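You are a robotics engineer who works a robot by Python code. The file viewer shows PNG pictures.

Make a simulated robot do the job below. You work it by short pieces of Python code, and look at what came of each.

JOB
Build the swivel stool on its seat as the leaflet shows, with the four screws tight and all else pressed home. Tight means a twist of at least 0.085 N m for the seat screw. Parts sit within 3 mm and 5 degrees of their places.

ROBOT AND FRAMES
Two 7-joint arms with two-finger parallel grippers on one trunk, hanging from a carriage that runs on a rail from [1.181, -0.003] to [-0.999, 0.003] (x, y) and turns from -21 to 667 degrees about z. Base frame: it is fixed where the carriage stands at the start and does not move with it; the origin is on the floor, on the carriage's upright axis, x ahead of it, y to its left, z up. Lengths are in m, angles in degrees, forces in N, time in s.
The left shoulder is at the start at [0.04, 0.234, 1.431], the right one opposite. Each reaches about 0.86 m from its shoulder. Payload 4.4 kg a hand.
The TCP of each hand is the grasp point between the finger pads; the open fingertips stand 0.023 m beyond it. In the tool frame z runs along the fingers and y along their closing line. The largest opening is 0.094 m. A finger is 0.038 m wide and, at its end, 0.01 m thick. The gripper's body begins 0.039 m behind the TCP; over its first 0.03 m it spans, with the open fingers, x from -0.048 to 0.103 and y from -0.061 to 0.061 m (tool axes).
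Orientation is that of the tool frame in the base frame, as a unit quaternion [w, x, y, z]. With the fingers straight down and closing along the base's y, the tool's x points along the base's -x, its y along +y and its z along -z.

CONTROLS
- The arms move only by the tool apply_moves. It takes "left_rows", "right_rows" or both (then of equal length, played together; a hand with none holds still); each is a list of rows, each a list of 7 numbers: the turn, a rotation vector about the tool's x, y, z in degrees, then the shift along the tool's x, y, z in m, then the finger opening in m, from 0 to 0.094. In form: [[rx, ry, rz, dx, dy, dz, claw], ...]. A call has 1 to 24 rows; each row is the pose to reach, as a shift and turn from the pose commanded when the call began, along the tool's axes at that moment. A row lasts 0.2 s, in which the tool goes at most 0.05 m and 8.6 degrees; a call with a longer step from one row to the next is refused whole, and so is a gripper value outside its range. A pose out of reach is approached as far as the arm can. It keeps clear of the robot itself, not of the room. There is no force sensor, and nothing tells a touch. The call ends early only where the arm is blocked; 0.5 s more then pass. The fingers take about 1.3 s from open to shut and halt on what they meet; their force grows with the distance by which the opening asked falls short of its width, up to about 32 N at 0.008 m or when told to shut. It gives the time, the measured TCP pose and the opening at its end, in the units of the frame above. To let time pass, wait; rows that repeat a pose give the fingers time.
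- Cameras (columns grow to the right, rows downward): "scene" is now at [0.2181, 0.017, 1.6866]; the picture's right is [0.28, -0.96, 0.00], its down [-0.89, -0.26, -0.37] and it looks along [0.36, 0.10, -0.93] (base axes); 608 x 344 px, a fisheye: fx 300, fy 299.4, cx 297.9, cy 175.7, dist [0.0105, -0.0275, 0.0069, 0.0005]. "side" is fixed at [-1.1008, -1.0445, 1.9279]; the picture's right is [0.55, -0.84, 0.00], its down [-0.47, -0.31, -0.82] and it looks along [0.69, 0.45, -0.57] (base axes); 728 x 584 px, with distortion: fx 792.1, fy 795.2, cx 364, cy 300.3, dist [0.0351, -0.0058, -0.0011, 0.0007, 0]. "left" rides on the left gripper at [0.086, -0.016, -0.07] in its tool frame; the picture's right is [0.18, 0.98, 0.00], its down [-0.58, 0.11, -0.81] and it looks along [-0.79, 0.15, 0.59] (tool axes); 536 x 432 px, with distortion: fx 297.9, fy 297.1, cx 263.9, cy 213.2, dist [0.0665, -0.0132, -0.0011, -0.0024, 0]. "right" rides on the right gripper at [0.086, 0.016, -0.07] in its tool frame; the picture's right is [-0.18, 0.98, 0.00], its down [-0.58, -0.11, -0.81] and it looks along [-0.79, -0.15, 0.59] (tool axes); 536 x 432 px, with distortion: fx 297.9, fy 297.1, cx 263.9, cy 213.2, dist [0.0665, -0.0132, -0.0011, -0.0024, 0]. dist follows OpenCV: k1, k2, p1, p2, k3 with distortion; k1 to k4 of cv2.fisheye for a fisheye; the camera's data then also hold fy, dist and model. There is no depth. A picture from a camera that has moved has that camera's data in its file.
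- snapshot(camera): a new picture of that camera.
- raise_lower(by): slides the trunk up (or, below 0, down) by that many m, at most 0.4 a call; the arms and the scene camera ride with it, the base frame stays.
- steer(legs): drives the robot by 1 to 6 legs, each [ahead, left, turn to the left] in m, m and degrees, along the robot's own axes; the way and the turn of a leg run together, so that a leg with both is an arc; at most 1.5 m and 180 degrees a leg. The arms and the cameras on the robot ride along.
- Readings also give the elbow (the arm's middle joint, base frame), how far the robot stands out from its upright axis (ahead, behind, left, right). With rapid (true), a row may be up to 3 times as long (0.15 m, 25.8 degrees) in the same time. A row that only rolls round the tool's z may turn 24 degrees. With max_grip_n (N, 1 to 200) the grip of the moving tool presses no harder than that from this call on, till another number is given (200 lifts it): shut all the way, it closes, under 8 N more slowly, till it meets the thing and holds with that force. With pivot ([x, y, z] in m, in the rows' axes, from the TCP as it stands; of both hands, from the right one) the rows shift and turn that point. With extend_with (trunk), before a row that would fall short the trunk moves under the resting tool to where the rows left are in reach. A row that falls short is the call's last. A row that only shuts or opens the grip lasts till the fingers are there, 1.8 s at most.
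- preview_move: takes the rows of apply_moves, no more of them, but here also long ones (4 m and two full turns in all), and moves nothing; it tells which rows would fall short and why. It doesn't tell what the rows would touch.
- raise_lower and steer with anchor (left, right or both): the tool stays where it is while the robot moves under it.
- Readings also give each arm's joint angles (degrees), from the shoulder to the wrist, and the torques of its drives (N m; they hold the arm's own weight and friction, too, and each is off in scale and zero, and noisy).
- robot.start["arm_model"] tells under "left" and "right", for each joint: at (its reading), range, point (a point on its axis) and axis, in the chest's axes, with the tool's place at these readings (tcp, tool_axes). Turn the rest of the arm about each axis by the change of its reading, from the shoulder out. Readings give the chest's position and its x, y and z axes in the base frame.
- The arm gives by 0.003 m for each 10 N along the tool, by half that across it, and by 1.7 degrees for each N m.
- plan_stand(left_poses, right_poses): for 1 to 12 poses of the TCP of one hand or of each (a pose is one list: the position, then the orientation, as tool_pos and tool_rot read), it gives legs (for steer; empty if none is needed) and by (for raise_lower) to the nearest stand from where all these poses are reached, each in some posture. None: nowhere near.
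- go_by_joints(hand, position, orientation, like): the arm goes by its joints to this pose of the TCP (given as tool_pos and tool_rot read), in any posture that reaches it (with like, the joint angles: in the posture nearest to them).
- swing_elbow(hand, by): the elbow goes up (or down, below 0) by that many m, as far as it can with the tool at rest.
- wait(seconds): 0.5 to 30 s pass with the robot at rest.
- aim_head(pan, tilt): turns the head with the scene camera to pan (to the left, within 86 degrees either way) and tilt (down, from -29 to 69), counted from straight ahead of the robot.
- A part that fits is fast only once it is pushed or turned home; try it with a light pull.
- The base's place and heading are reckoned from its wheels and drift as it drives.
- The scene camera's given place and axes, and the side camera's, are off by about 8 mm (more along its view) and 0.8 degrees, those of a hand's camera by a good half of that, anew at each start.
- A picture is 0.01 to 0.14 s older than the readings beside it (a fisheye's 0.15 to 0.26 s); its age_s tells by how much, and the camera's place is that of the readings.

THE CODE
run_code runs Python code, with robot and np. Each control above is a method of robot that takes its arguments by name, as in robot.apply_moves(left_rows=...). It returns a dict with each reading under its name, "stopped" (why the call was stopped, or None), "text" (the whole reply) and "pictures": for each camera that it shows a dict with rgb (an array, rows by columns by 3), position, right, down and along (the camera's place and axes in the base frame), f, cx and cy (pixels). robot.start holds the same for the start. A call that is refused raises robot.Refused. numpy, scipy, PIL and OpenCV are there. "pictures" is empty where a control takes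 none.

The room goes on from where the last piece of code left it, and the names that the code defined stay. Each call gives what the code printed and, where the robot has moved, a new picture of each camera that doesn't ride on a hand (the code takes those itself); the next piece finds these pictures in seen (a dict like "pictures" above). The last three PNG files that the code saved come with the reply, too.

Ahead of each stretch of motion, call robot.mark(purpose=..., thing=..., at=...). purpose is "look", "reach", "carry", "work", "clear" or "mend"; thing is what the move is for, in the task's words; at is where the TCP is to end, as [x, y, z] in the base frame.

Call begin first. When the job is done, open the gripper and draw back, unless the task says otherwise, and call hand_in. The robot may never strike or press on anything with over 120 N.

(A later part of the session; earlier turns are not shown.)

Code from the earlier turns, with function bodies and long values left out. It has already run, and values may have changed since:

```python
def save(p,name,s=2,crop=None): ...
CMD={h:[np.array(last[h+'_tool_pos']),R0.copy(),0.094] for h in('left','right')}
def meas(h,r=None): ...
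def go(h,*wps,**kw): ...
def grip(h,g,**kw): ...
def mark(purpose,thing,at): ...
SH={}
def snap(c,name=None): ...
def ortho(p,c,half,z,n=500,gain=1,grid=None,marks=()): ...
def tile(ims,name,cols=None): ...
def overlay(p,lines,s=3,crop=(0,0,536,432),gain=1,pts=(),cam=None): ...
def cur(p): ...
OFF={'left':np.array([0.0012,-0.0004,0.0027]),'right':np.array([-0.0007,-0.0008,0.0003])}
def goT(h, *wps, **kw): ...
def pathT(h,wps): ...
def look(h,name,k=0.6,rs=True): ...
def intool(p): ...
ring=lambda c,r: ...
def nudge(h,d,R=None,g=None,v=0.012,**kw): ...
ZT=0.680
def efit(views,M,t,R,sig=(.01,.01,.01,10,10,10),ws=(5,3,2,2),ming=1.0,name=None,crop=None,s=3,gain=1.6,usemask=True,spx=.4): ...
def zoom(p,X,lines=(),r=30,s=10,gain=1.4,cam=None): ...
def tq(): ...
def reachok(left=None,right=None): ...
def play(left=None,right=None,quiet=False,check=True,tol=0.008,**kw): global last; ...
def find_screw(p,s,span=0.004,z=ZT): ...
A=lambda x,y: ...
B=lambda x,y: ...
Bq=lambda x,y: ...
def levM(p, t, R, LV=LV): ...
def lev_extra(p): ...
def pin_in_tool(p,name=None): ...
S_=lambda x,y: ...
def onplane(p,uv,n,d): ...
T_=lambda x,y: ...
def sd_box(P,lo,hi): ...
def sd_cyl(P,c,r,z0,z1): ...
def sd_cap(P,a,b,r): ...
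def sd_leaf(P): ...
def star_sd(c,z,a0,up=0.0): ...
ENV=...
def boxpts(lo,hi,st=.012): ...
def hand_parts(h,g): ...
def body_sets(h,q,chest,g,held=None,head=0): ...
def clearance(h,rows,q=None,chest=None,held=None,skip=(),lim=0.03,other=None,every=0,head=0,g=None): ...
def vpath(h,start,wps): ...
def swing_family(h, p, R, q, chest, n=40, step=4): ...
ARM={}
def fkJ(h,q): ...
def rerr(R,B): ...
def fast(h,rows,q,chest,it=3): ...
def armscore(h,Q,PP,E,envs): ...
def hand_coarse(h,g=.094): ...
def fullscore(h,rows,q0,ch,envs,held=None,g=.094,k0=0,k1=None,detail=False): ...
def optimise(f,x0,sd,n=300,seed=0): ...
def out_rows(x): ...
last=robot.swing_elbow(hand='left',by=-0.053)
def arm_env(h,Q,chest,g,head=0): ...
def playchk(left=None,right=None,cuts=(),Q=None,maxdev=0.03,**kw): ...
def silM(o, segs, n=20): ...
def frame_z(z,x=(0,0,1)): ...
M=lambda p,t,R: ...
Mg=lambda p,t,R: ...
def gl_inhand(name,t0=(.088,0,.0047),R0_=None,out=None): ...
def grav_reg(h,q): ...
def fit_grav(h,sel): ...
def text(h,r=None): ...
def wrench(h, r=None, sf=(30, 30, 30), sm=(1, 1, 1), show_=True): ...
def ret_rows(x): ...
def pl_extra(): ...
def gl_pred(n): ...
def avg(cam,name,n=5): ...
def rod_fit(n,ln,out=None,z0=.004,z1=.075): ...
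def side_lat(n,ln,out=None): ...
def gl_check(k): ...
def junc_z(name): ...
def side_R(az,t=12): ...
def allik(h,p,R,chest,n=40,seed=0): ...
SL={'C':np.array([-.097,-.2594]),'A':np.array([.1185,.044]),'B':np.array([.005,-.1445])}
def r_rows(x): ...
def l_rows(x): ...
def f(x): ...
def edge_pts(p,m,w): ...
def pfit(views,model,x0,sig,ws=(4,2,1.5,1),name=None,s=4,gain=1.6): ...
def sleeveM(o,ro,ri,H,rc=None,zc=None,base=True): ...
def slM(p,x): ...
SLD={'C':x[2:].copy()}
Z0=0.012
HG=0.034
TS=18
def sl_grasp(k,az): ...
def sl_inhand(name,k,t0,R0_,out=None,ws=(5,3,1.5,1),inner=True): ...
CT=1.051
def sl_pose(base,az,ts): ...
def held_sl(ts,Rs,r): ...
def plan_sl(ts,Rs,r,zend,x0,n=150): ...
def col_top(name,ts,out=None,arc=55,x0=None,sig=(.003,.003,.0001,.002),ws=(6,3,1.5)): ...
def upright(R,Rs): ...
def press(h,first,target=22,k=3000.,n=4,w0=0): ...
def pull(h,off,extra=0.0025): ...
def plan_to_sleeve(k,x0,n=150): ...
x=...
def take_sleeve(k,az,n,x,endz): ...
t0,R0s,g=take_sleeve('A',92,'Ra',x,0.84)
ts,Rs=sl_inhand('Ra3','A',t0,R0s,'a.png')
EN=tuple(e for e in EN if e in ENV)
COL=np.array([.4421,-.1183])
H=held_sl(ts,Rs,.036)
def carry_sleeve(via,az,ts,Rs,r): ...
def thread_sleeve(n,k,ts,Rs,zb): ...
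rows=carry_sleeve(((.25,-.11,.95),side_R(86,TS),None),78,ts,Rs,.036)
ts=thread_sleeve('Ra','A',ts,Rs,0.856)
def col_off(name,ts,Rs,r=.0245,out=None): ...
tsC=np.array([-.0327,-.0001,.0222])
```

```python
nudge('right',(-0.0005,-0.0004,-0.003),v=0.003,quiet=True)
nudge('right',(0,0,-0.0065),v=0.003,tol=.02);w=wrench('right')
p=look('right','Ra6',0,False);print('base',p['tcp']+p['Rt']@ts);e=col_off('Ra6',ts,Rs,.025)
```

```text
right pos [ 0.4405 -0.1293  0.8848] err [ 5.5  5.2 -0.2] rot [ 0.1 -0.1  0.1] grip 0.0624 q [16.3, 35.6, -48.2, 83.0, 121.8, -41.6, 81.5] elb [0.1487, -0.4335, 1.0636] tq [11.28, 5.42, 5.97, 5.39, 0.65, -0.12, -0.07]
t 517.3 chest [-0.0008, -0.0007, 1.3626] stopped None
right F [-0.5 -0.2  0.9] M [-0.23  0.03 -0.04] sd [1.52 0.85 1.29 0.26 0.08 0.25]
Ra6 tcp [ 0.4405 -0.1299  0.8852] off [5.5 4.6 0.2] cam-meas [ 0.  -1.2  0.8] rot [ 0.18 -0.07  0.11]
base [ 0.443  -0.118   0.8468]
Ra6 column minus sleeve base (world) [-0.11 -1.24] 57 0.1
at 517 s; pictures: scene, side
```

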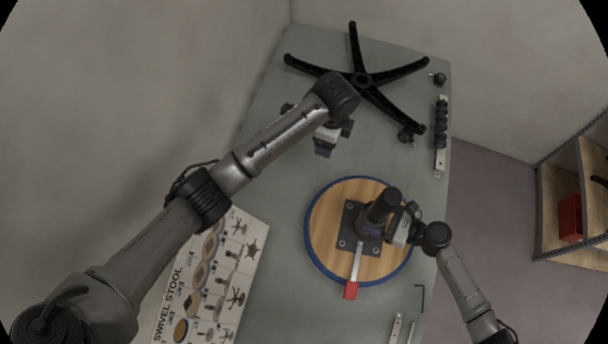

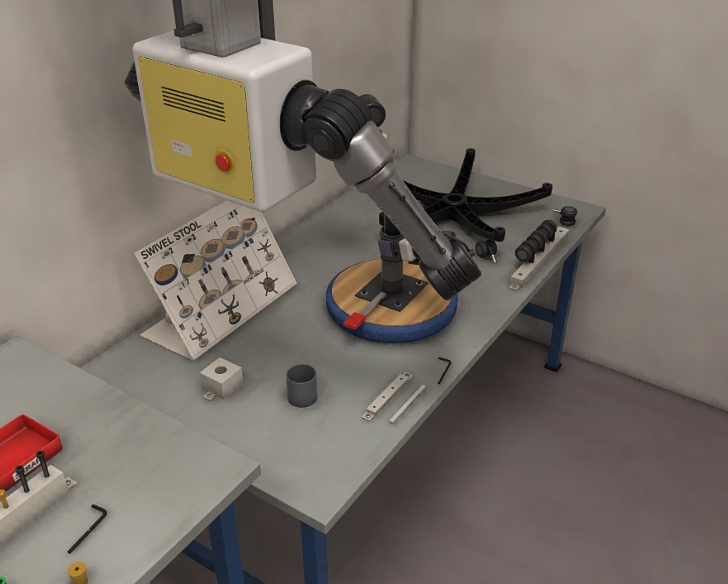

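```python
mark('work','middle sleeve',(0.44,-0.13,0.878))
press('right',0.0068+0.006,20)
p=look('right','Ra7',0,False);print('base',p['tcp']+p['Rt']@ts);avg('side','Sa7',4)
pull('right',0.0,0.0025);p=look('right','Ra8',0,False);print('base',p['tcp']+p['Rt']@ts);avg('side','Sa8',4)
tile([overlay(SH[n],[],8,(270,200,360,275),1.7) for n in('Ra7','Ra8')]+[zoom(SH[n],[*COL,.82],[],30,12,1.8) for n in('Sa7','Sa8')],'a.png',2)
```

```text
press: z 0.8783 err [4.5 4.4 6.1] F [-7.6 -0.7 24.1]
Ra7 tcp [ 0.44  -0.13   0.879] off [5.1 4.5 6.8] cam-meas [1.1 0.2 1.3] rot [ 0.2  -0.01  0.02]
base [ 0.4425 -0.1181  0.8406]
  pull: rose 2.4 mm, err [ 4.5  5.3 -0.1] F [ 0.3 -2.1 -1.9]
Ra8 tcp [ 0.4391 -0.1298  0.8811] off [4.1 4.7 0.3] cam-meas [-0.8 -1.2  0.7] rot [ 0.05 -0.09 -0.  ]
base [ 0.4416 -0.118   0.8426]
at 520 s; pictures: scene, side, a.png
```

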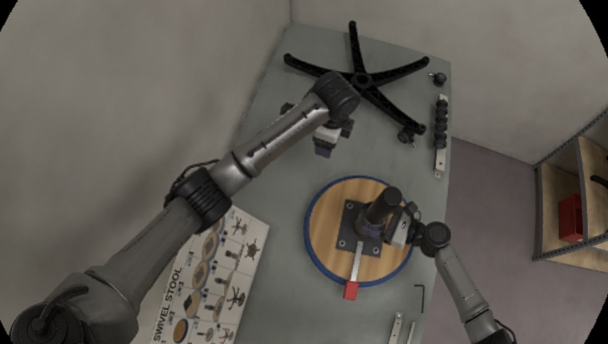

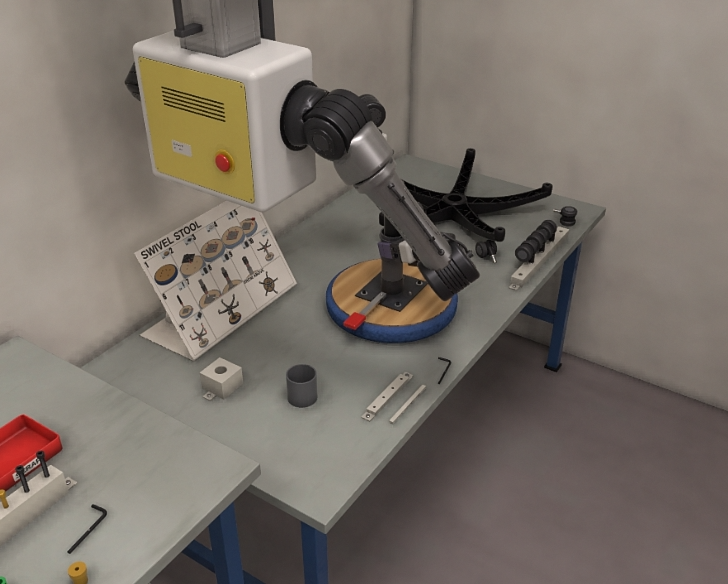

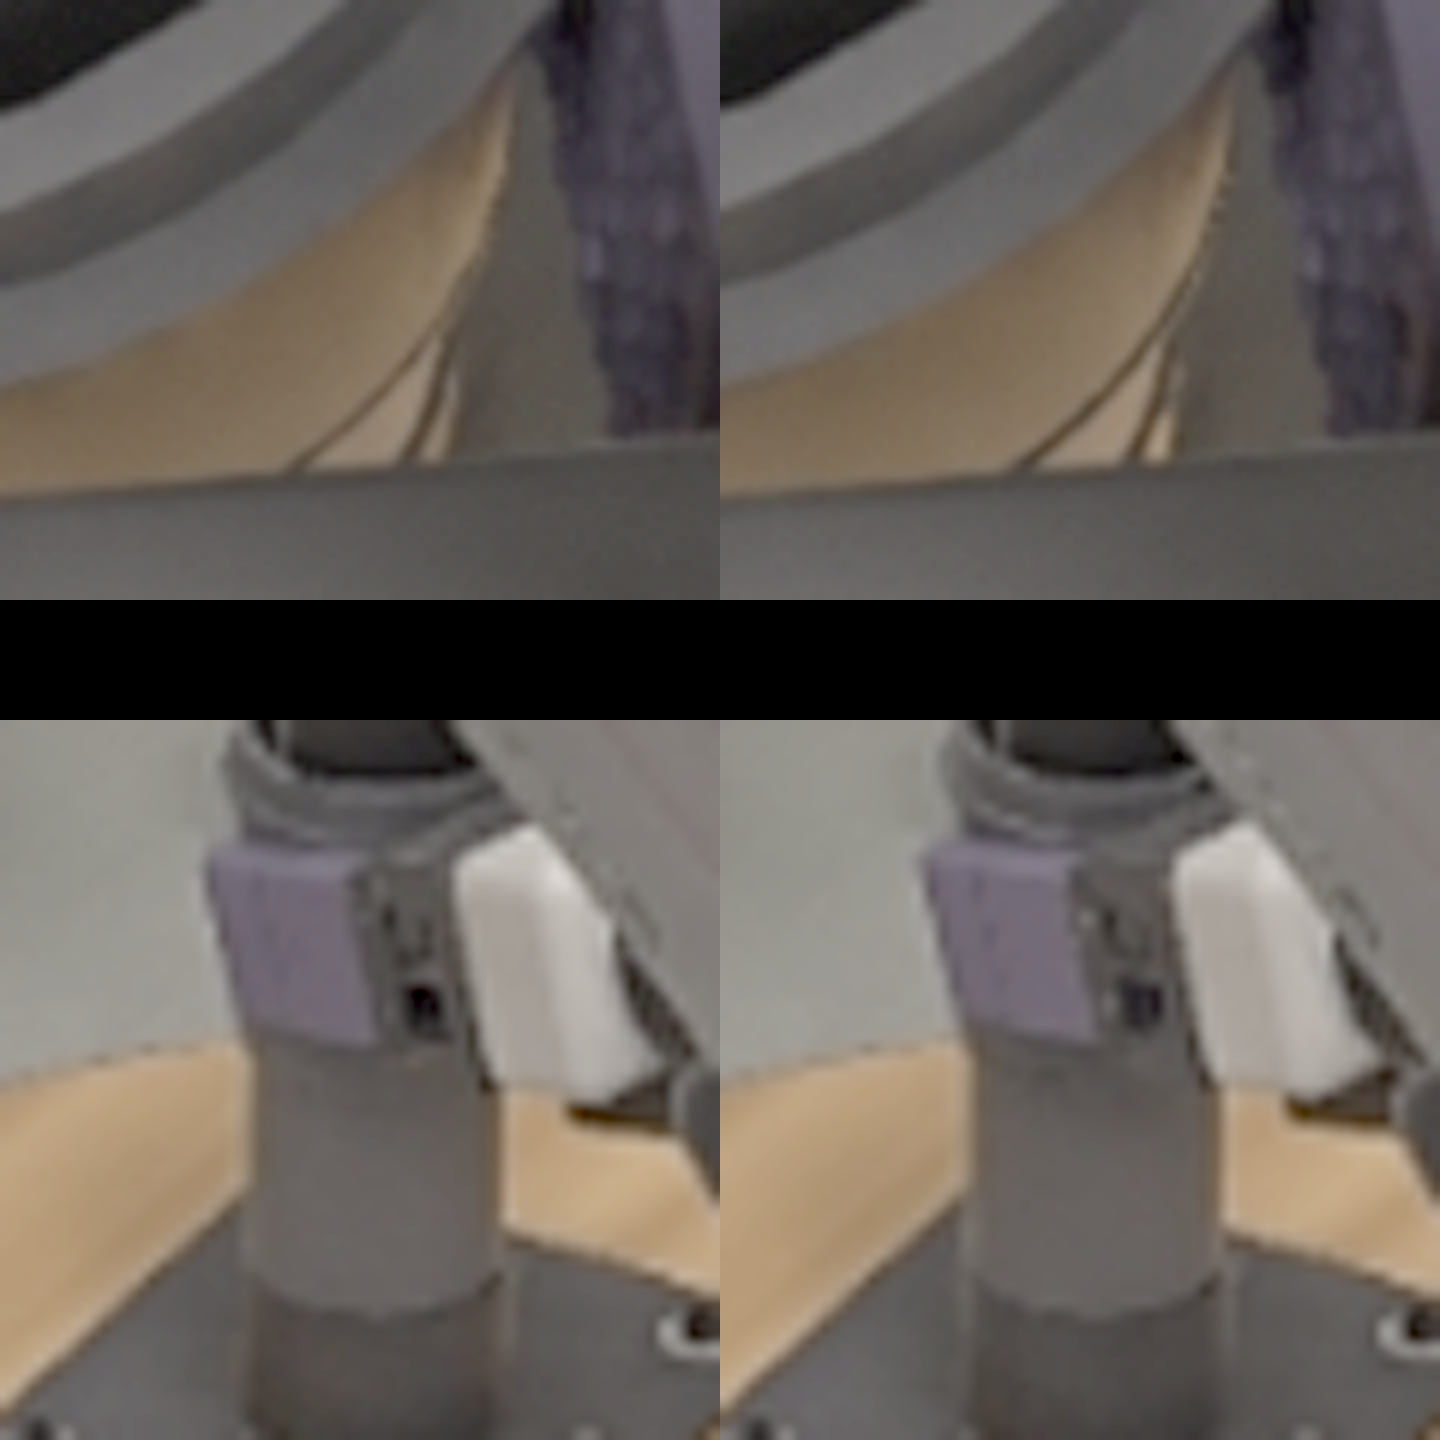

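```python
nudge('right',(0,0,-0.004),v=0.003,tol=.02,quiet=True);wrench('right');print(meas('right')[0])
mark('clear','middle sleeve',CMD['right'][0]-CMD['right'][1][:,2]*.08)
grip('right',0.094,quiet=True,tol=.02)
ENV['col']=lambda P:np.minimum(sd_cyl(P,COL,.025,.77,1.053),sd_cyl(P,COL,.0355,.77,.913))
ENV['rack']=lambda P:np.minimum(sd_box(P,(.0,-.325,.68),(.245,-.295,.70)),sd_box(P,(.03,-.40,.68),(.33,-.35,.69)))
Pn=CMD['right'][0]+OFF['right'];Rn=CMD['right'][1];g,Rg=sl_grasp('B',102)
rows=pathT('right',[(Pn-Rn[:,2]*.082,None,None,.03),((.12,-.25,.83),side_R(97,TS),None),(g-Rg[:,2]*.085+[0,0,.004],Rg,.094,.035)]);QR=clearance('right',rows,lim=.03,every=4)
clearance('right',[(g,Rg,.094)],QR[-1],lim=.03)
m=ARM['right'];assert np.minimum(QR-m['lo'],m['hi']-QR).min()>15
mark('reach','largest sleeve',g);play(None,rows,tol=.012)
p=look('right','Rb1')
x,i=pfit([cur(p)],slM,[*SL['B'],.0355,.0325,.0725],[.003,.003,.002,.002,.002],ws=(5,3,1.5,1),name='a.png');print(np.round(x*1e3,2),i)
```

```text
right F [-0.5 -1.7  3.3] M [ 0.44 -0.09  0.18] sd [1.52 0.84 1.32 0.26 0.08 0.25]
[ 0.4389 -0.1298  0.8785]
3 [  8.  46. -42.  89. 128. -47.  76.] elb [ 0.1  -0.49  1.09] short 0.0
7 [-11.  53. -40.  96. 131. -51.  58.] elb [ 0.01 -0.52  1.12] short 0.0
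11 [-23.  51. -42.  89. 129. -56.  40.] elb [-0.04 -0.51  1.12] short 0.0
14 [-24.  44. -45.  78. 126. -59.  31.] elb [-0.06 -0.48  1.09] short 0.0
right 15 rows; end q [-24.  44. -45.  78. 126. -59.  31.] elb [-0.06 -0.48  1.09] short 0.000 margin [ 42.  60. 100.  48.  33.  56.  92.] max step 5.0
   close: [('finger', 'col', 8, 0), ('conn', 'rack', 16, 14), ('cam', 'col', 18, 0), ('body', 'col', 21, 0)]
right 1 rows; end q [-22.  34. -49.  74. 121. -53.  32.] elb [-0.06 -0.43  1.06] short 0.000 margin [ 44.  57.  98.  70.  43.  62. 140.] max step 0
   close: [('body', 'B', 5, 0), ('conn', 'bench', 6, 0), ('wrist', 'rack', 11, 0), ('finger', 'B', 11, 0), ('finger', 'bench', 12, 0), ('fore', 'rack', 22, 0), ('body', 'bench', 23, 0), ('conn', 'rack', 27, 0), ('conn', 'B', 27, 0)]
right pos [ 0.0241 -0.2322  0.7463] err [ 3.6  6.1 -1.5] rot [ 0.1 -0.1  0.1] grip 0.094 q [-23.5, 43.5, -45.4, 77.8, 125.8, -58.6, 31.3] elb [-0.0547, -0.4749, 1.0889] tq [-2.62, 9.05, 1.12, 3.02, 0.27, -0.69, -0.06]
t 524.7 chest [-0.0009, -0.0006, 1.3623] stopped None
Rb1 tcp [ 0.0243 -0.2323  0.7472] off [ 3.9  6.1 -0.6] cam-meas [ 0.5 -0.1  1.7] rot [ 0.13 -0.06  0.12]
[   5.35 -143.07   35.39   32.26   71.97] (98, 0.1)
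at 525 s; pictures: scene, side, a.png
```

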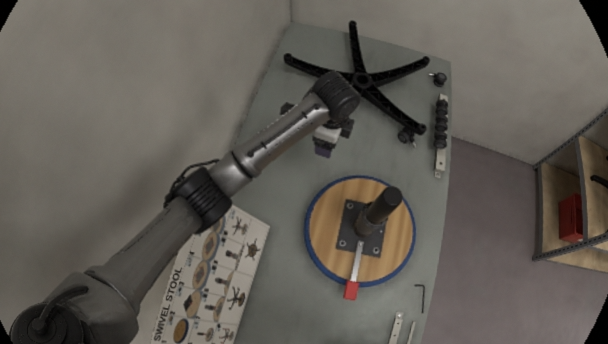

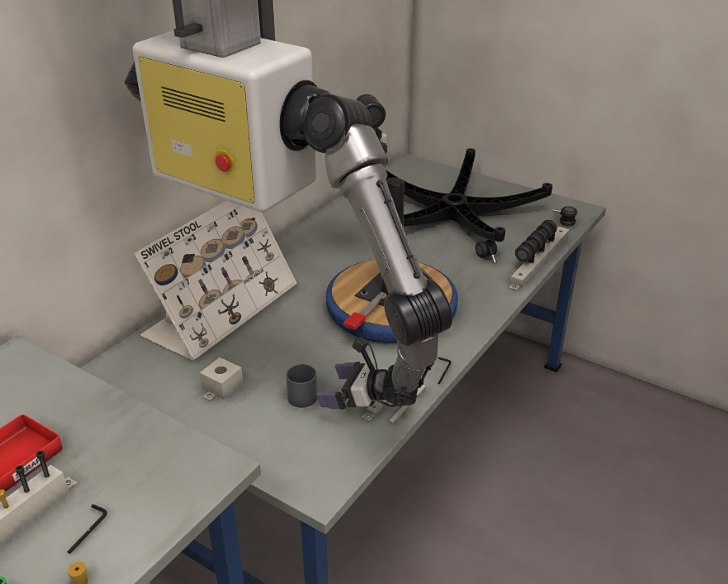

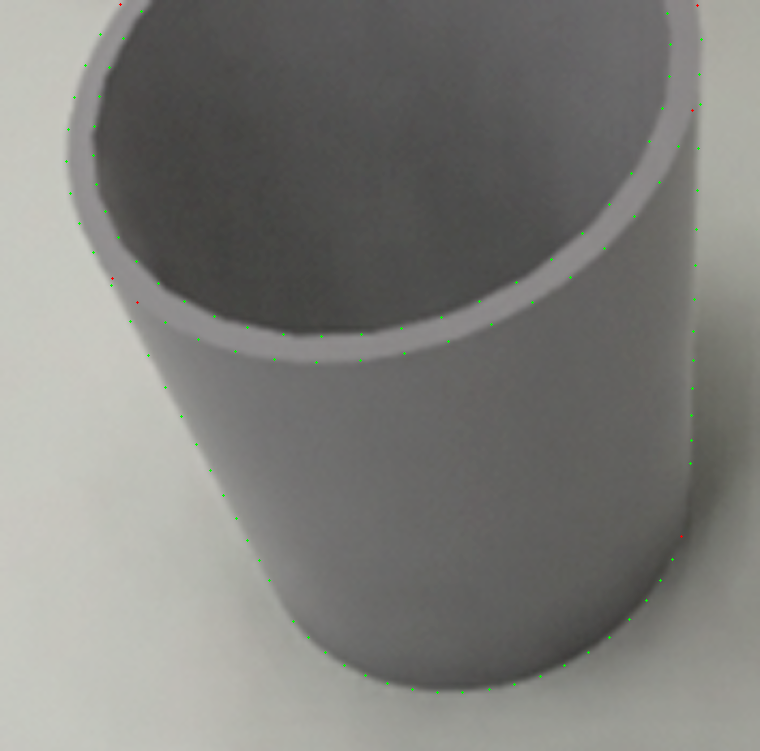

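```python
HG=0.046
t0,R0s,g=take_sleeve('B',102,'Rb',x,0.902)
mark('carry','largest sleeve',(COL[0],COL[1]-.012,0.952))
goT('right',(g+[0.01,-.005,.06],None,None,.03),quiet=True)
look('right','Rb3');ts,Rs=sl_inhand('Rb3','B',t0,R0s,'a.png');print(t0)
ENV.pop('B');EN=tuple(e for e in EN if e in ENV)
rows=carry_sleeve(((.22,-.17,.95),side_R(90,TS),None),78,ts,Rs,.036);play(None,rows,tol=.012)
ts=thread_sleeve('Rb','B',ts,Rs,0.918);save(SH['Rb5'],'b.png',2)
e=col_off('Rb5',ts,Rs,.024,out='c.png')
```

```text
right F [-0.3 -0.9 -1. ] M [ 0.55  0.04 -0.17] sd [0.73 0.77 1.98 0.32 0.1  0.18]
Rb2 tcp [ 0.0097 -0.155   0.728 ] off [ 5.8  4.3 -2. ] cam-meas [ 0.7 -1.9  2.3] rot [ 0.15 -0.24 -0.  ]
[   5.39 -143.75   35.39   32.26   72.33] (103, 0.11) in tool [ 1.7 -1.9 11.9]
grip 0.0694
Rb3 tcp [ 0.0184 -0.1576  0.7892] off [ 5.7  6.3 -1.8] cam-meas [-0.6 -0.2  1.6] rot [ 0.03  0.05 -0.02]
Rb3 base in tool [-41.69  -0.31  25.07] lean from 18 deg: -0.18 sideways 0.31 121 0.11
[-0.0421 -0.0021  0.0261]
right 13 rows; end q [ 21.  64. -42. 125. 117. -34. 117.] elb [ 0.13 -0.56  1.2 ] short 0.000 margin [41. 69. 98. 18. 41. 69. 55.] max step 7.0
   close: [('held', 'col', 37, 12)]
right pos [ 0.442  -0.1298  1.1126] err [ 7.3  4.9 -2.4] rot [-0.2  0.2  0.1] grip 0.0694 q [30.5, 52.4, -49.7, 116.7, 106.1, -34.8, 126.5] elb [0.1846, -0.5191, 1.1602] tq [12.71, 7.71, 8.14, 4.21, 0.45, 0.63, -0.09]
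t 532.7 chest [0.0, 0.0008, 1.3627] stopped None
Rb4 tcp [ 0.4415 -0.1306  1.1127] off [ 6.8  4.1 -2.3] cam-meas [-1.1 -1.6  0.3] rot [-0.3   0.17  0.02]
Rb4 base in tool [-41.72  -0.2   24.9 ] lean from 18 deg: -0.28 sideways 0.22 92 0.11
Rb4 column top [ 441.21 -111.29 1051.     16.98] (28, 0.39) sleeve base [ 443.4 -120.2 1065.3] offset [-2.17  8.95]
Traceback (most recent call last):
  File "code207", line 8, in <module>
    ts=thread_sleeve('Rb','B',ts,Rs,0.918);save(SH['Rb5'],'b.png',2)
  File "code202", line 7, in thread_sleeve
    if np.linalg.norm(e)>.006: raise RuntimeError('check')
                               ^^^^^^^^^^^^^^^^^^^^^^^^^^^
RuntimeError: check
at 533 s; pictures: scene, side, a.png
```

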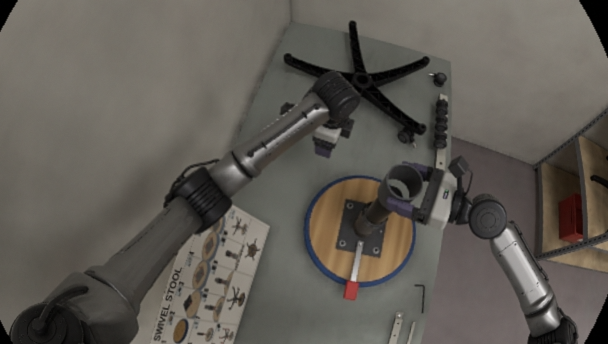

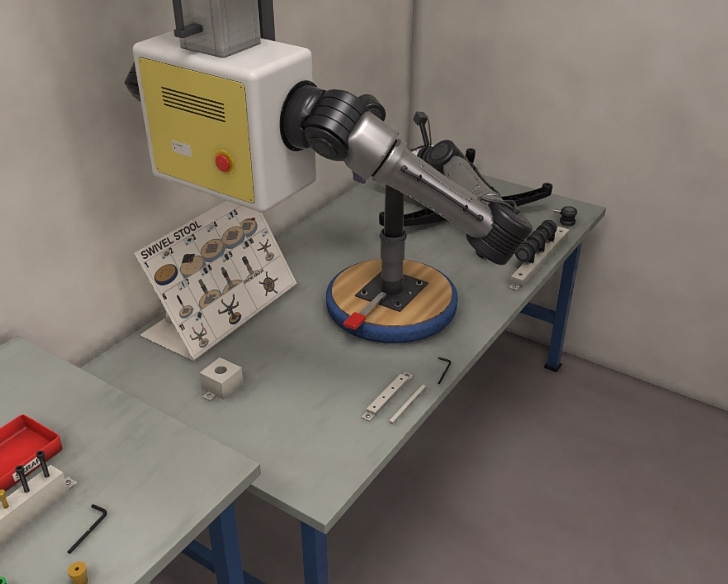

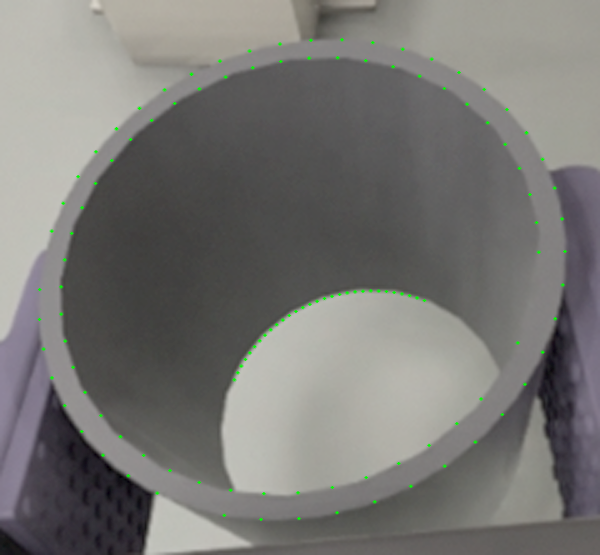

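```python
p=SH['Rb4'];tile([overlay(p,[],6,(210,140,340,250),2.0),overlay(p,[ring(np.r_[COL,CT],.0218)],6,(210,140,340,250),2.0)],'a.png')
```

```text
at 533 s; pictures: a.png
```

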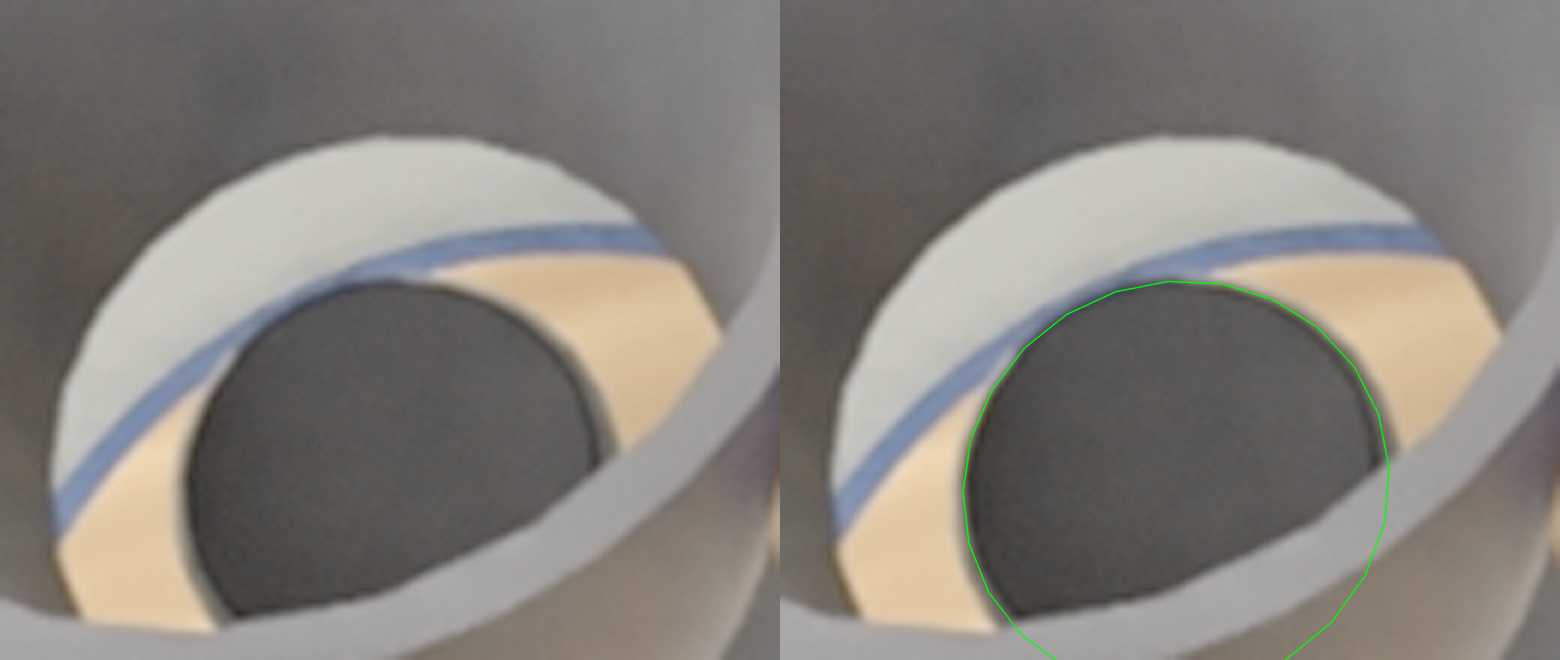

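```python
x,e=col_top('Rb4',ts,sig=(.003,.003,.0001,.0003),x0=[*COL,CT,.0218],ws=(1.5,1))
Rg=upright(p['Rt'],Rs);d=np.r_[x[:2],CT]-Rg@ts-p['tcp'];P=CMD['right'][0]
go('right',(P+d+[0,0,.004],Rg,None,.01),(P+d+[0,0,-.03],None,None,.015),(P+d+[0,-.0004,.918-CT],None,None,.028),tol=.012);wrench('right')
p=look('right','Rb5',.5,False);print('base',p['tcp']+p['Rt']@ts);save(p,'b.png',2)
for r_ in (.0235,.024): e=col_off('Rb5',ts,Rs,r_,out='a.png')
col_off('Ra8',np.array([-.0328,-.0001,.0234]),Rs,.025)
```

```text
Rb4 column top [ 441.98 -117.79 1051.     21.79] (34, 0.16) sleeve base [ 443.3 -120.1 1065.3] offset [-1.33  2.26]
right pos [ 0.4376 -0.1285  0.9634] err [ 4.6  4.7 -4.2] rot [ 0.3  0.2 -0.1] grip 0.0694 q [17.7, 41.9, -47.3, 97.9, 114.8, -37.8, 97.5] elb [0.1499, -0.467, 1.0863] tq [12.14, 6.79, 6.29, 5.63, 0.47, 0.26, -0.11]
t 534.9 chest [0.0, 0.0008, 1.3627] stopped None
right F [-0.2 -0.4  0.1] M [0.04 0.04 0.03] sd [1.48 1.01 1.04 0.25 0.09 0.24]
Rb5 tcp [ 0.4378 -0.1287  0.9638] off [ 4.8  4.4 -3.8] cam-meas [ 0.4 -0.5  0.8] rot [ 0.26  0.16 -0.05]
base [ 0.4399 -0.1177  0.9165]
Rb5 column minus sleeve base (world) [ 1.96 -3.64] 54 0.52
Rb5 column minus sleeve base (world) [ 1.84 -2.5 ] 53 0.5
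Ra8 column minus sleeve base (world) [ 0.26 -1.22] 60 0.1
at 535 s; pictures: scene, side, b.png, a.png
```

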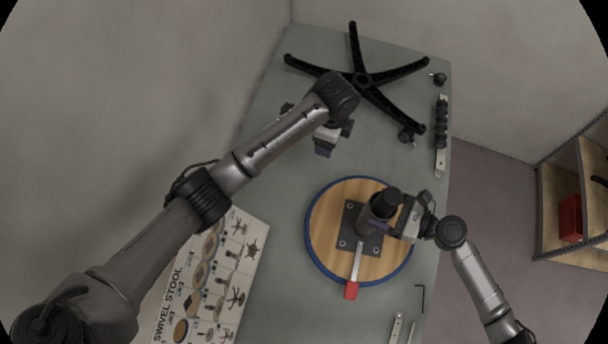

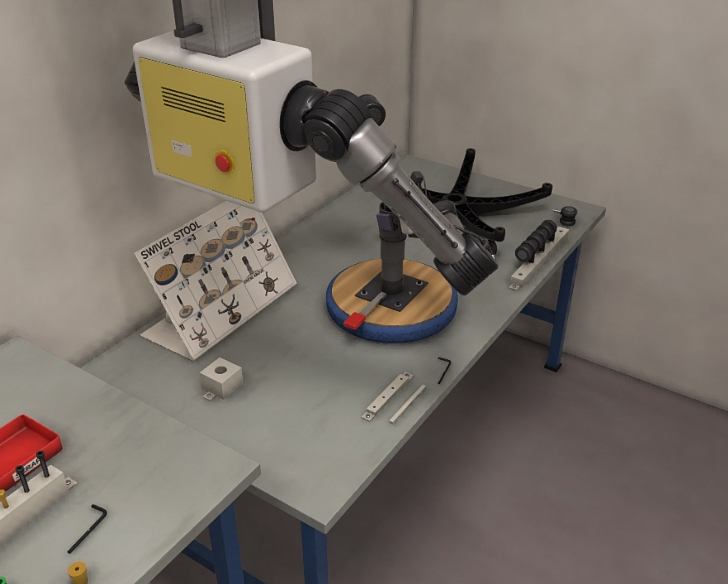

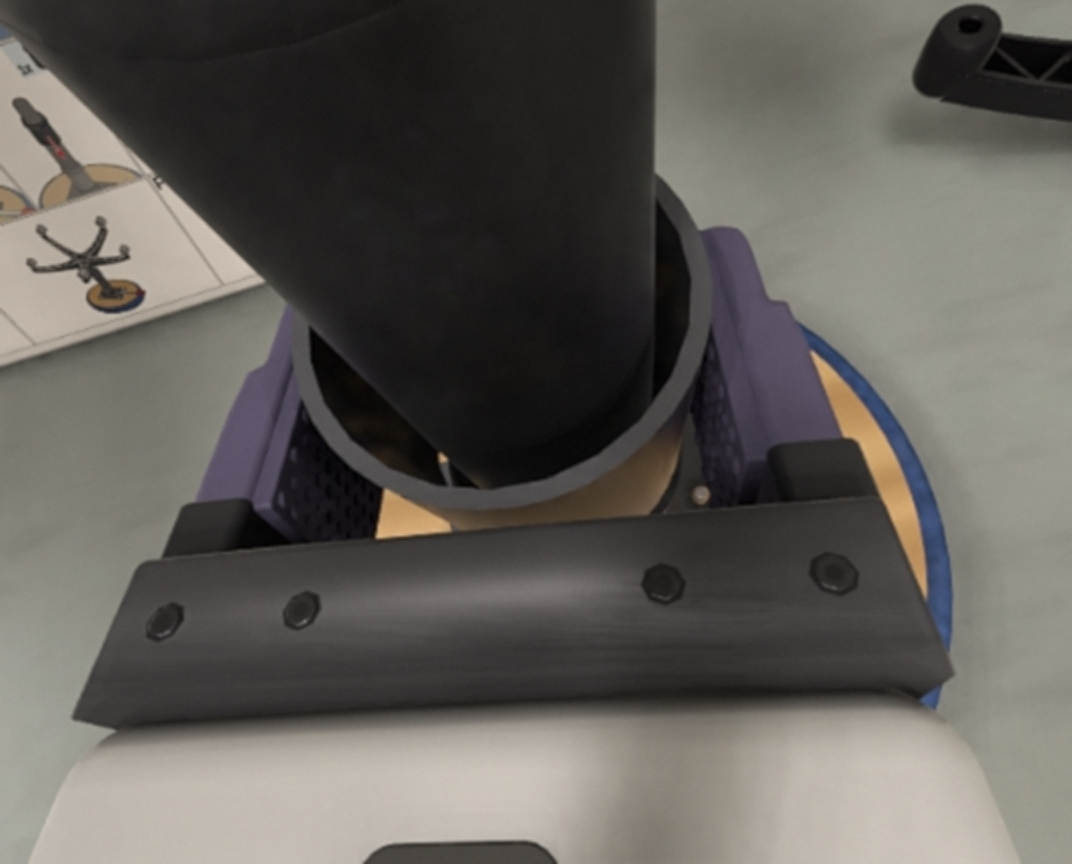

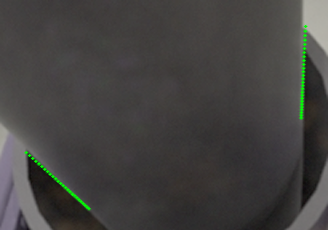

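```python
e=col_off('Rb5',ts,Rs,.025);d=e+[-.0002,.0009];print(d)
nudge('right',(d[0],d[1]*.6,-0.0015),v=0.002,quiet=True)
p=look('right','Rb6',0,False);print('base',p['tcp']+p['Rt']@ts);e=col_off('Rb6',ts,Rs,.025)
d=e+[-.0002,.0009]
if np.linalg.norm(d)<.001:
    nudge('right',(d[0]*.5,d[1]*.5,-0.0065),v=0.003,tol=.02);w=wrench('right');p=look('right','Rb7',0,False);print('base',p['tcp']+p['Rt']@ts)
```

```text
Rb5 column minus sleeve base (world) [ 1.62 -0.13] 49 0.51
[0.0014 0.0008]
Rb6 tcp [ 0.441  -0.1273  0.9625] off [ 6.6  5.5 -3.6] cam-meas [ 1.2 -1.9  0.6] rot [0.24 0.18 0.02]
base [ 0.4431 -0.1162  0.9152]
Rb6 column minus sleeve base (world) [-0.77 -0.78] 49 0.55
right pos [ 0.4412 -0.1276  0.9597] err [7.3 5.1 0.1] rot [ 0.   0.  -0.1] grip 0.0694 q [17.7, 41.2, -47.3, 96.9, 114.8, -38.1, 96.8] elb [0.1524, -0.4638, 1.0855] tq [8.55, 7.55, 4.16, 3.11, -0.27, 0.21, -0.04]
t 536.7 chest [0.0002, 0.0006, 1.3629] stopped None
right F [ 1.5 -0.2  7. ] M [0.21 0.05 0.42] sd [1.48 1.   1.05 0.25 0.09 0.24]
Rb7 tcp [ 0.4408 -0.1277  0.9599] off [6.9 4.9 0.3] cam-meas [-0.8 -0.2  0.4] rot [ 0.06  0.07 -0.04]
base [ 0.443  -0.1168  0.9125]
at 537 s; pictures: scene, side
```

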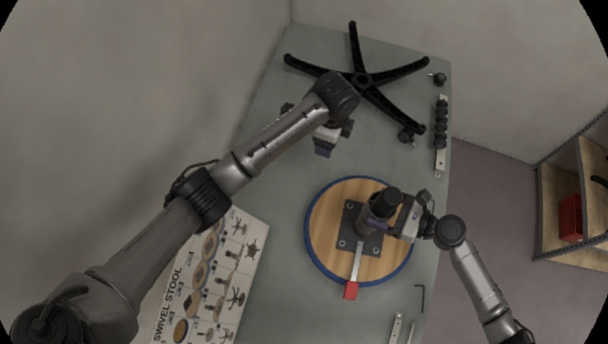

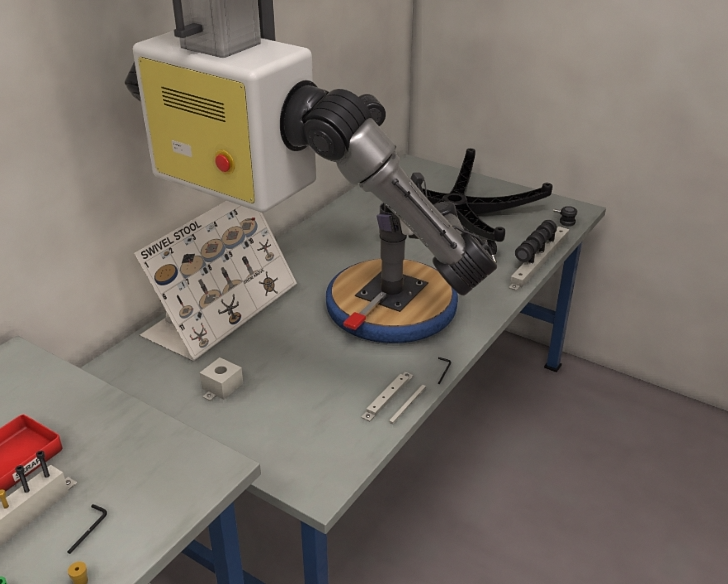

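```python
col_off('Rb7',ts,Rs,.025)
nudge('right',(-0.0006,-0.0011,0.003),v=0.002,tol=.02,quiet=True);wrench('right');p=look('right','Rb8',0,False);print('base',p['tcp']+p['Rt']@ts);col_off('Rb8',ts,Rs,.025)
nudge('right',(0,0,-0.004),v=0.002,tol=.02,quiet=True);w=wrench('right');p=look('right','Rb9',0,False);print('base',p['tcp']+p['Rt']@ts);col_off('Rb9',ts,Rs,.025)
tile([zoom(avg('side','Sb9',5),[*COL,.91],[],30,12,1.8),overlay(p,[],4.5,(190,160,370,290),2.0)],'a.png')
```

```text
Rb7 column minus sleeve base (world) [-1.04 -0.87] 46 0.53
right F [1.3 0.6 0.6] M [-0.16  0.07  0.15] sd [1.48 1.   1.05 0.25 0.09 0.24]
Rb8 tcp [ 0.4397 -0.1284  0.9602] off [ 6.4  5.3 -2.4] cam-meas [-0.3 -1.7  0.1] rot [0.16 0.08 0.1 ]
base [ 0.4418 -0.1174  0.9128]
Rb8 column minus sleeve base (world) [ 0.18 -0.3 ] 47 0.49
right F [ 0.9 -1.1  9.2] M [ 0.24 -0.18  0.34] sd [1.48 0.99 1.05 0.25 0.09 0.24]
Rb9 tcp [ 0.4411 -0.1302  0.9597] off [7.8 3.6 1.1] cam-meas [ 0.4  0.2 -0.6] rot [-0.04 -0.24 -0.11]
base [ 0.4435 -0.1194  0.9123]
Rb9 column minus sleeve base (world) [-1.35  1.  ] 47 0.46
at 538 s; pictures: scene, side, a.png
```

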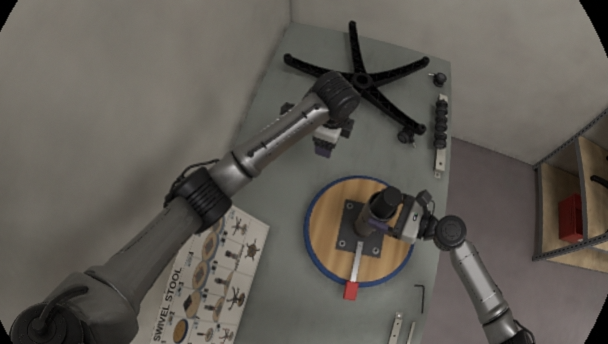

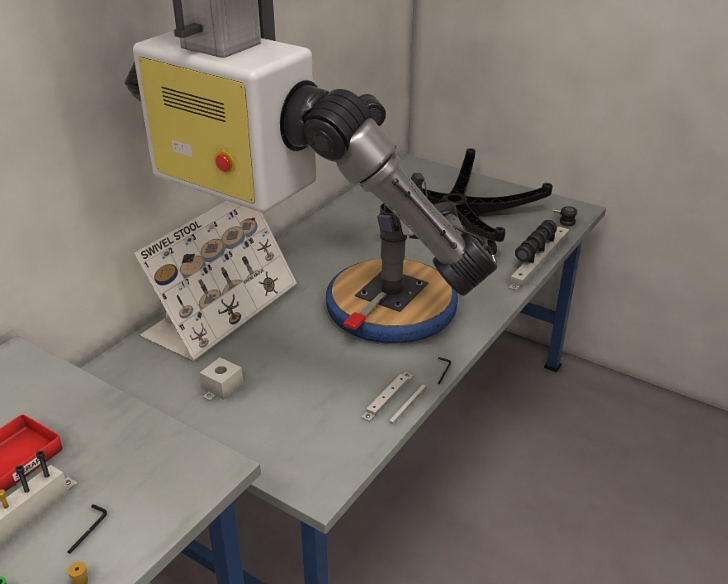

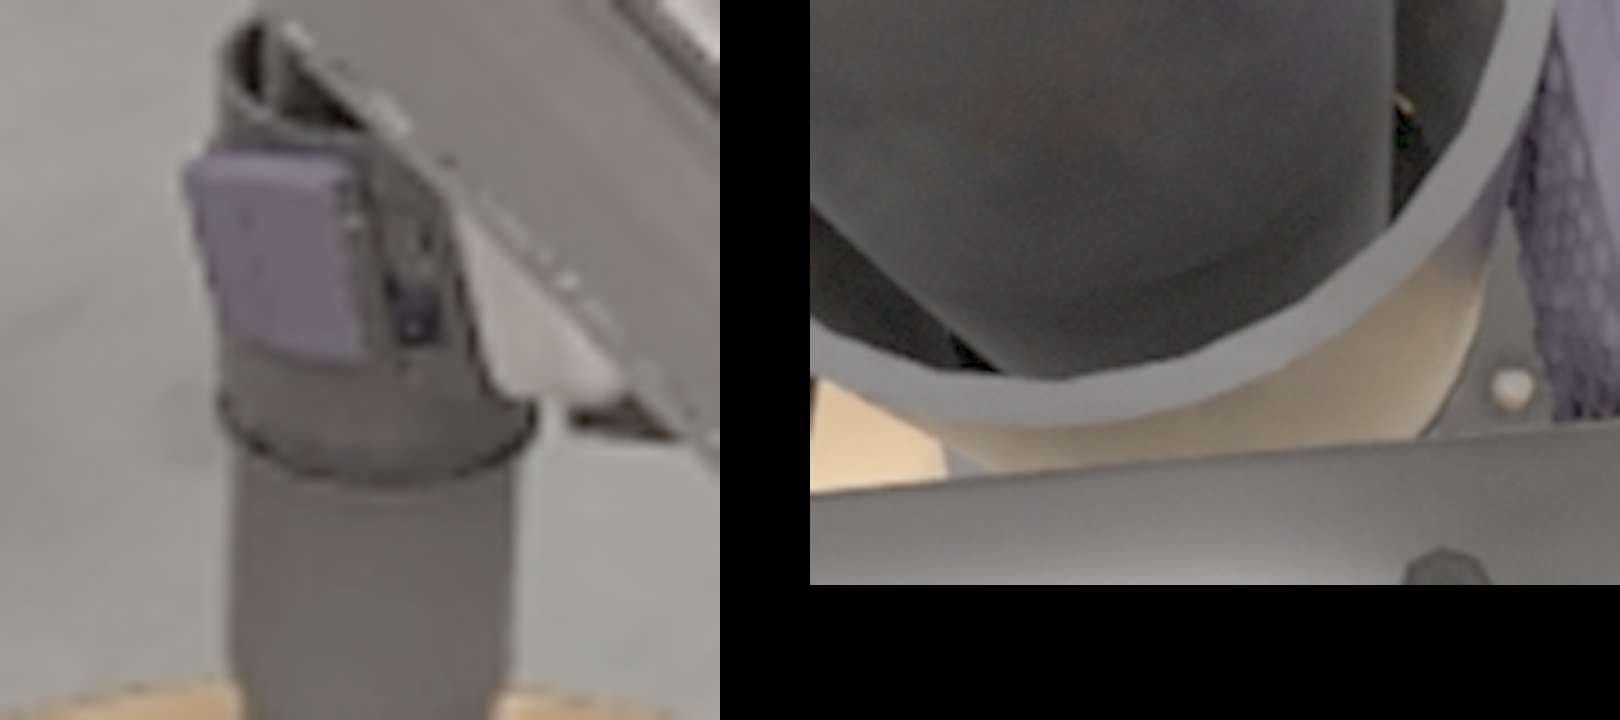

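```python
p=avg('right','Rb10',6);q=intool(p);Rv=frame_z(p['Rt'].T@[0,0,1.],(0,0,1))
ts2,Rs2=sl_inhand('Rb3','B',ts,Rs)
def CM(pp,x):
    t=ts+Rv@[x[0],x[1],0];o=Rv.T@(pp['position']-t);a=np.degrees(np.arctan2(o[1],o[0]))
    m=np.concatenate([silM(o,[(.035,.025,.066,.025)],24),silM(o,[(.082,x[2],.125,x[3])],30)]);return np.c_[m[:,:3]@Rv.T+t,m[:,3:6]@Rv.T,m[:,6]]
q.pop('hand');x,i=pfit([q],CM,[0,0,.0247,.0225],[.003,.003,.002,.002],ws=(8,4,2,1.5),name='a.png',gain=2.4);print(np.round(x*1e3,2),i,'column minus sleeve (world)',np.round((p['Rt']@Rv@[x[0],x[1],0])*1e3,2))
s=cur(SH['Sb9']);v=np.r_[COL,.9]-s['position'];lat=np.array([-v[1],v[0],0]);lat/=np.linalg.norm(lat)
for nm,r_,z0,z1,sides in (('C',.0285,.785,.825,(0,1)),('A',.032,.848,.893,(0,1)),('B left edge',.0355,.916,.934,(0,)),('B left edge',.0355,.916,.934,(1,))):
    def M(pp,x):
        t=np.r_[COL,0]+lat*x[0];m=silM(pp['position']-t,[(z0,r_+x[1],z1,r_+x[1])],16).reshape(2,16,7)[list(sides)].reshape(-1,7);m[:,:3]+=t;return m
    x,i=pfit([s],M,[0,0],[.003,.002 if len(sides)==2 else 1e-6],ws=(1.5,1));print(nm,sides,np.round(x*1e3,2),i)
print(lat)
```

```text
Rb3 base in tool [-41.69  -0.32  25.07] lean from 18 deg: -0.18 sideways 0.31 120 0.1
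[-0.93  0.9  24.42 23.23] (102, 0.24) column minus sleeve (world) [-1.08 -0.72  0.  ]
C (0, 1) [-0.61 -0.14] (30, 0.1)
A (0, 1) [-0.92 -0.31] (32, 0.05)
B left edge (0,) [ 0.29 -0.  ] (8, 0.25)
B left edge (1,) [-0.39 -0.  ] (16, 0.39)
[-0.5163  0.8564  0.    ]
at 538 s; pictures: a.png
```

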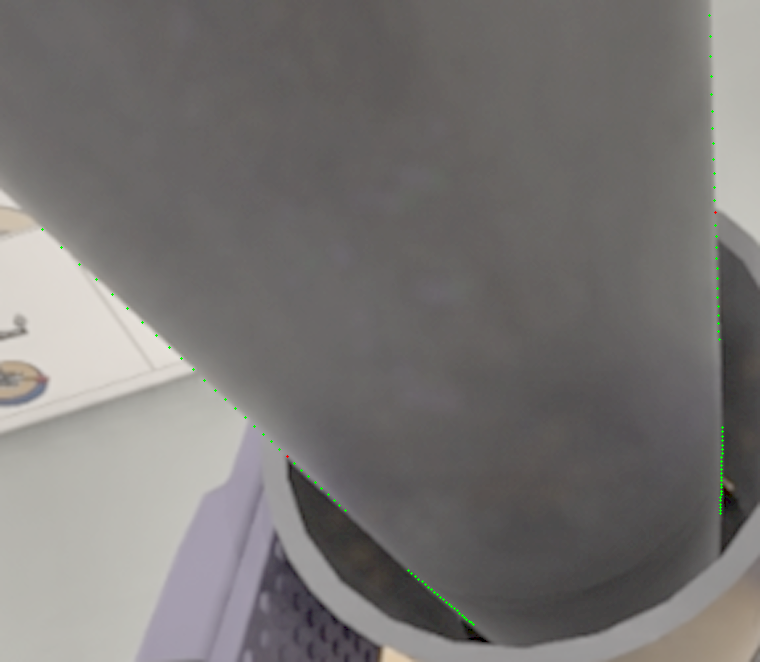

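```python
def b_off(name):
    global Rv
    p=look('right',name,0,False);p=avg('right',name,3);q=intool(p);q.pop('hand');Rv=frame_z(p['Rt'].T@[0,0,1.],(0,0,1))
    x,i=pfit([q],CM,[0,0,.0244,.0232],[.003,.003,.0002,.0002],ws=(8,4,2,1.5));e=-(p['Rt']@Rv@[x[0],x[1],0])[:2];print('  sleeve minus column',np.round(e*1e3,2),i,'base z %.4f'%(p['tcp']+p['Rt']@ts)[2]);return e
mark('mend','largest sleeve',(0.44,-0.13,0.95))
nudge('right',(0,-0.0015,0.005),v=0.002,tol=.02,quiet=True);e=b_off('Rb11')
d=np.array([-.0002,.0004])-e
nudge('right',(d[0]*.6,d[1]*.6,-0.0045),v=0.002,tol=.02,quiet=True);w=wrench('right');e=b_off('Rb12')
```

```text
Rb11 tcp [ 0.4393 -0.1305  0.9597] off [ 6.   4.8 -3.9] cam-meas [-0.2 -2.5  2. ] rot [0.12 0.07 0.02]
  sleeve minus column [-0.99  0.08] (100, 0.1) base z 0.9124
right F [-0.2 -0.   0. ] M [-0.09  0.01  0.02] sd [1.49 0.99 1.06 0.25 0.09 0.24]
Rb12 tcp [ 0.4397 -0.13    0.9564] off [ 5.9  5.  -2.7] cam-meas [ 0.8 -1.9 -0.1] rot [0.15 0.16 0.02]
  sleeve minus column [-0.21  0.44] (101, 0.19) base z 0.9091
at 540 s; pictures: scene, side
```

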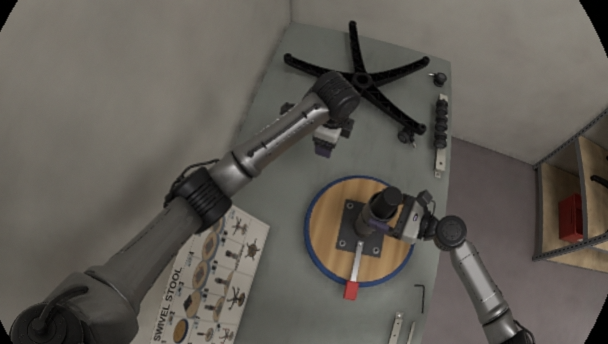

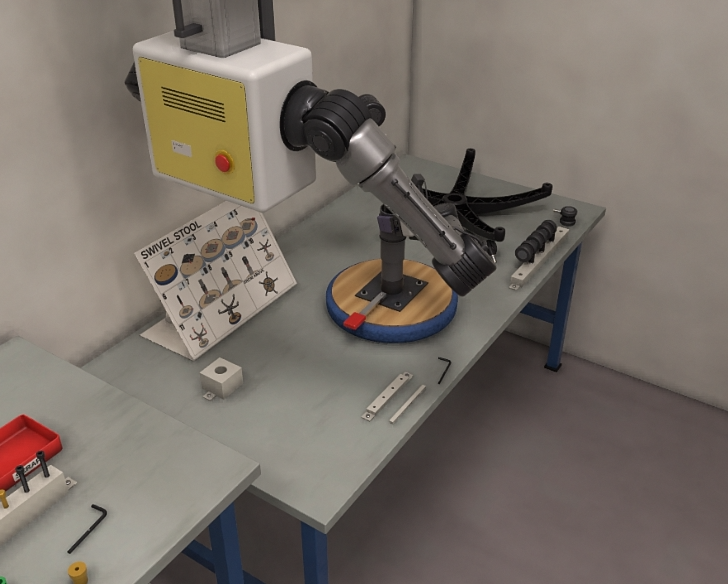

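```python
mark('work','largest sleeve',(0.44,-0.13,0.95))
press('right',0.0066+0.006,17);p=look('right','Rb13',0,False);print('base',p['tcp']+p['Rt']@ts)
nudge('right',(0,0,0.005),v=0.004,tol=.02,quiet=True);wrench('right')
mark('clear','largest sleeve',CMD['right'][0]-CMD['right'][1][:,2]*.08)
grip('right',0.094,tol=.02)
ENV['col']=lambda P:np.minimum(sd_cyl(P,COL,.025,.77,1.053),sd_cyl(P,COL,.0355,.77,.976))
s=avg('side','Sst',5);c=avg('scene','Cst',5)
tile([ortho(c,(0.98,-0.03),0.42,0.80,760,1.8,0.1),ortho(s,(0.98,-0.03),0.42,0.80,760,1.8,0.1)],'a.png');save(snap('left','Lst0'),'b.png',1.5)
```

```text
press: z 0.9497 err [6.6 5.4 3.2] F [-1.3  1.1 16.2]
Rb13 tcp [ 0.4407 -0.1306  0.9503] off [6.9 4.5 3.8] cam-meas [ 0.6 -1.8  1.3] rot [0.18 0.28 0.04]
base [ 0.4427 -0.1196  0.903 ]
right F [2.1 1.3 1.1] M [0.11 0.09 0.41] sd [1.49 0.97 1.07 0.25 0.08 0.24]
right pos [ 0.4391 -0.1292  0.9483] err [ 5.3  5.9 -3.2] rot [0.3 0.  0.1] grip 0.0937 q [16.6, 40.5, -46.4, 95.2, 115.6, -39.2, 94.4] elb [0.1456, -0.4613, 1.0786] tq [11.82, 6.65, 6.32, 5.66, 0.51, 0.18, -0.04]
t 542.9 chest [0.0, 0.0008, 1.3627] stopped None
at 543 s; pictures: scene, side, a.png, b.png
```

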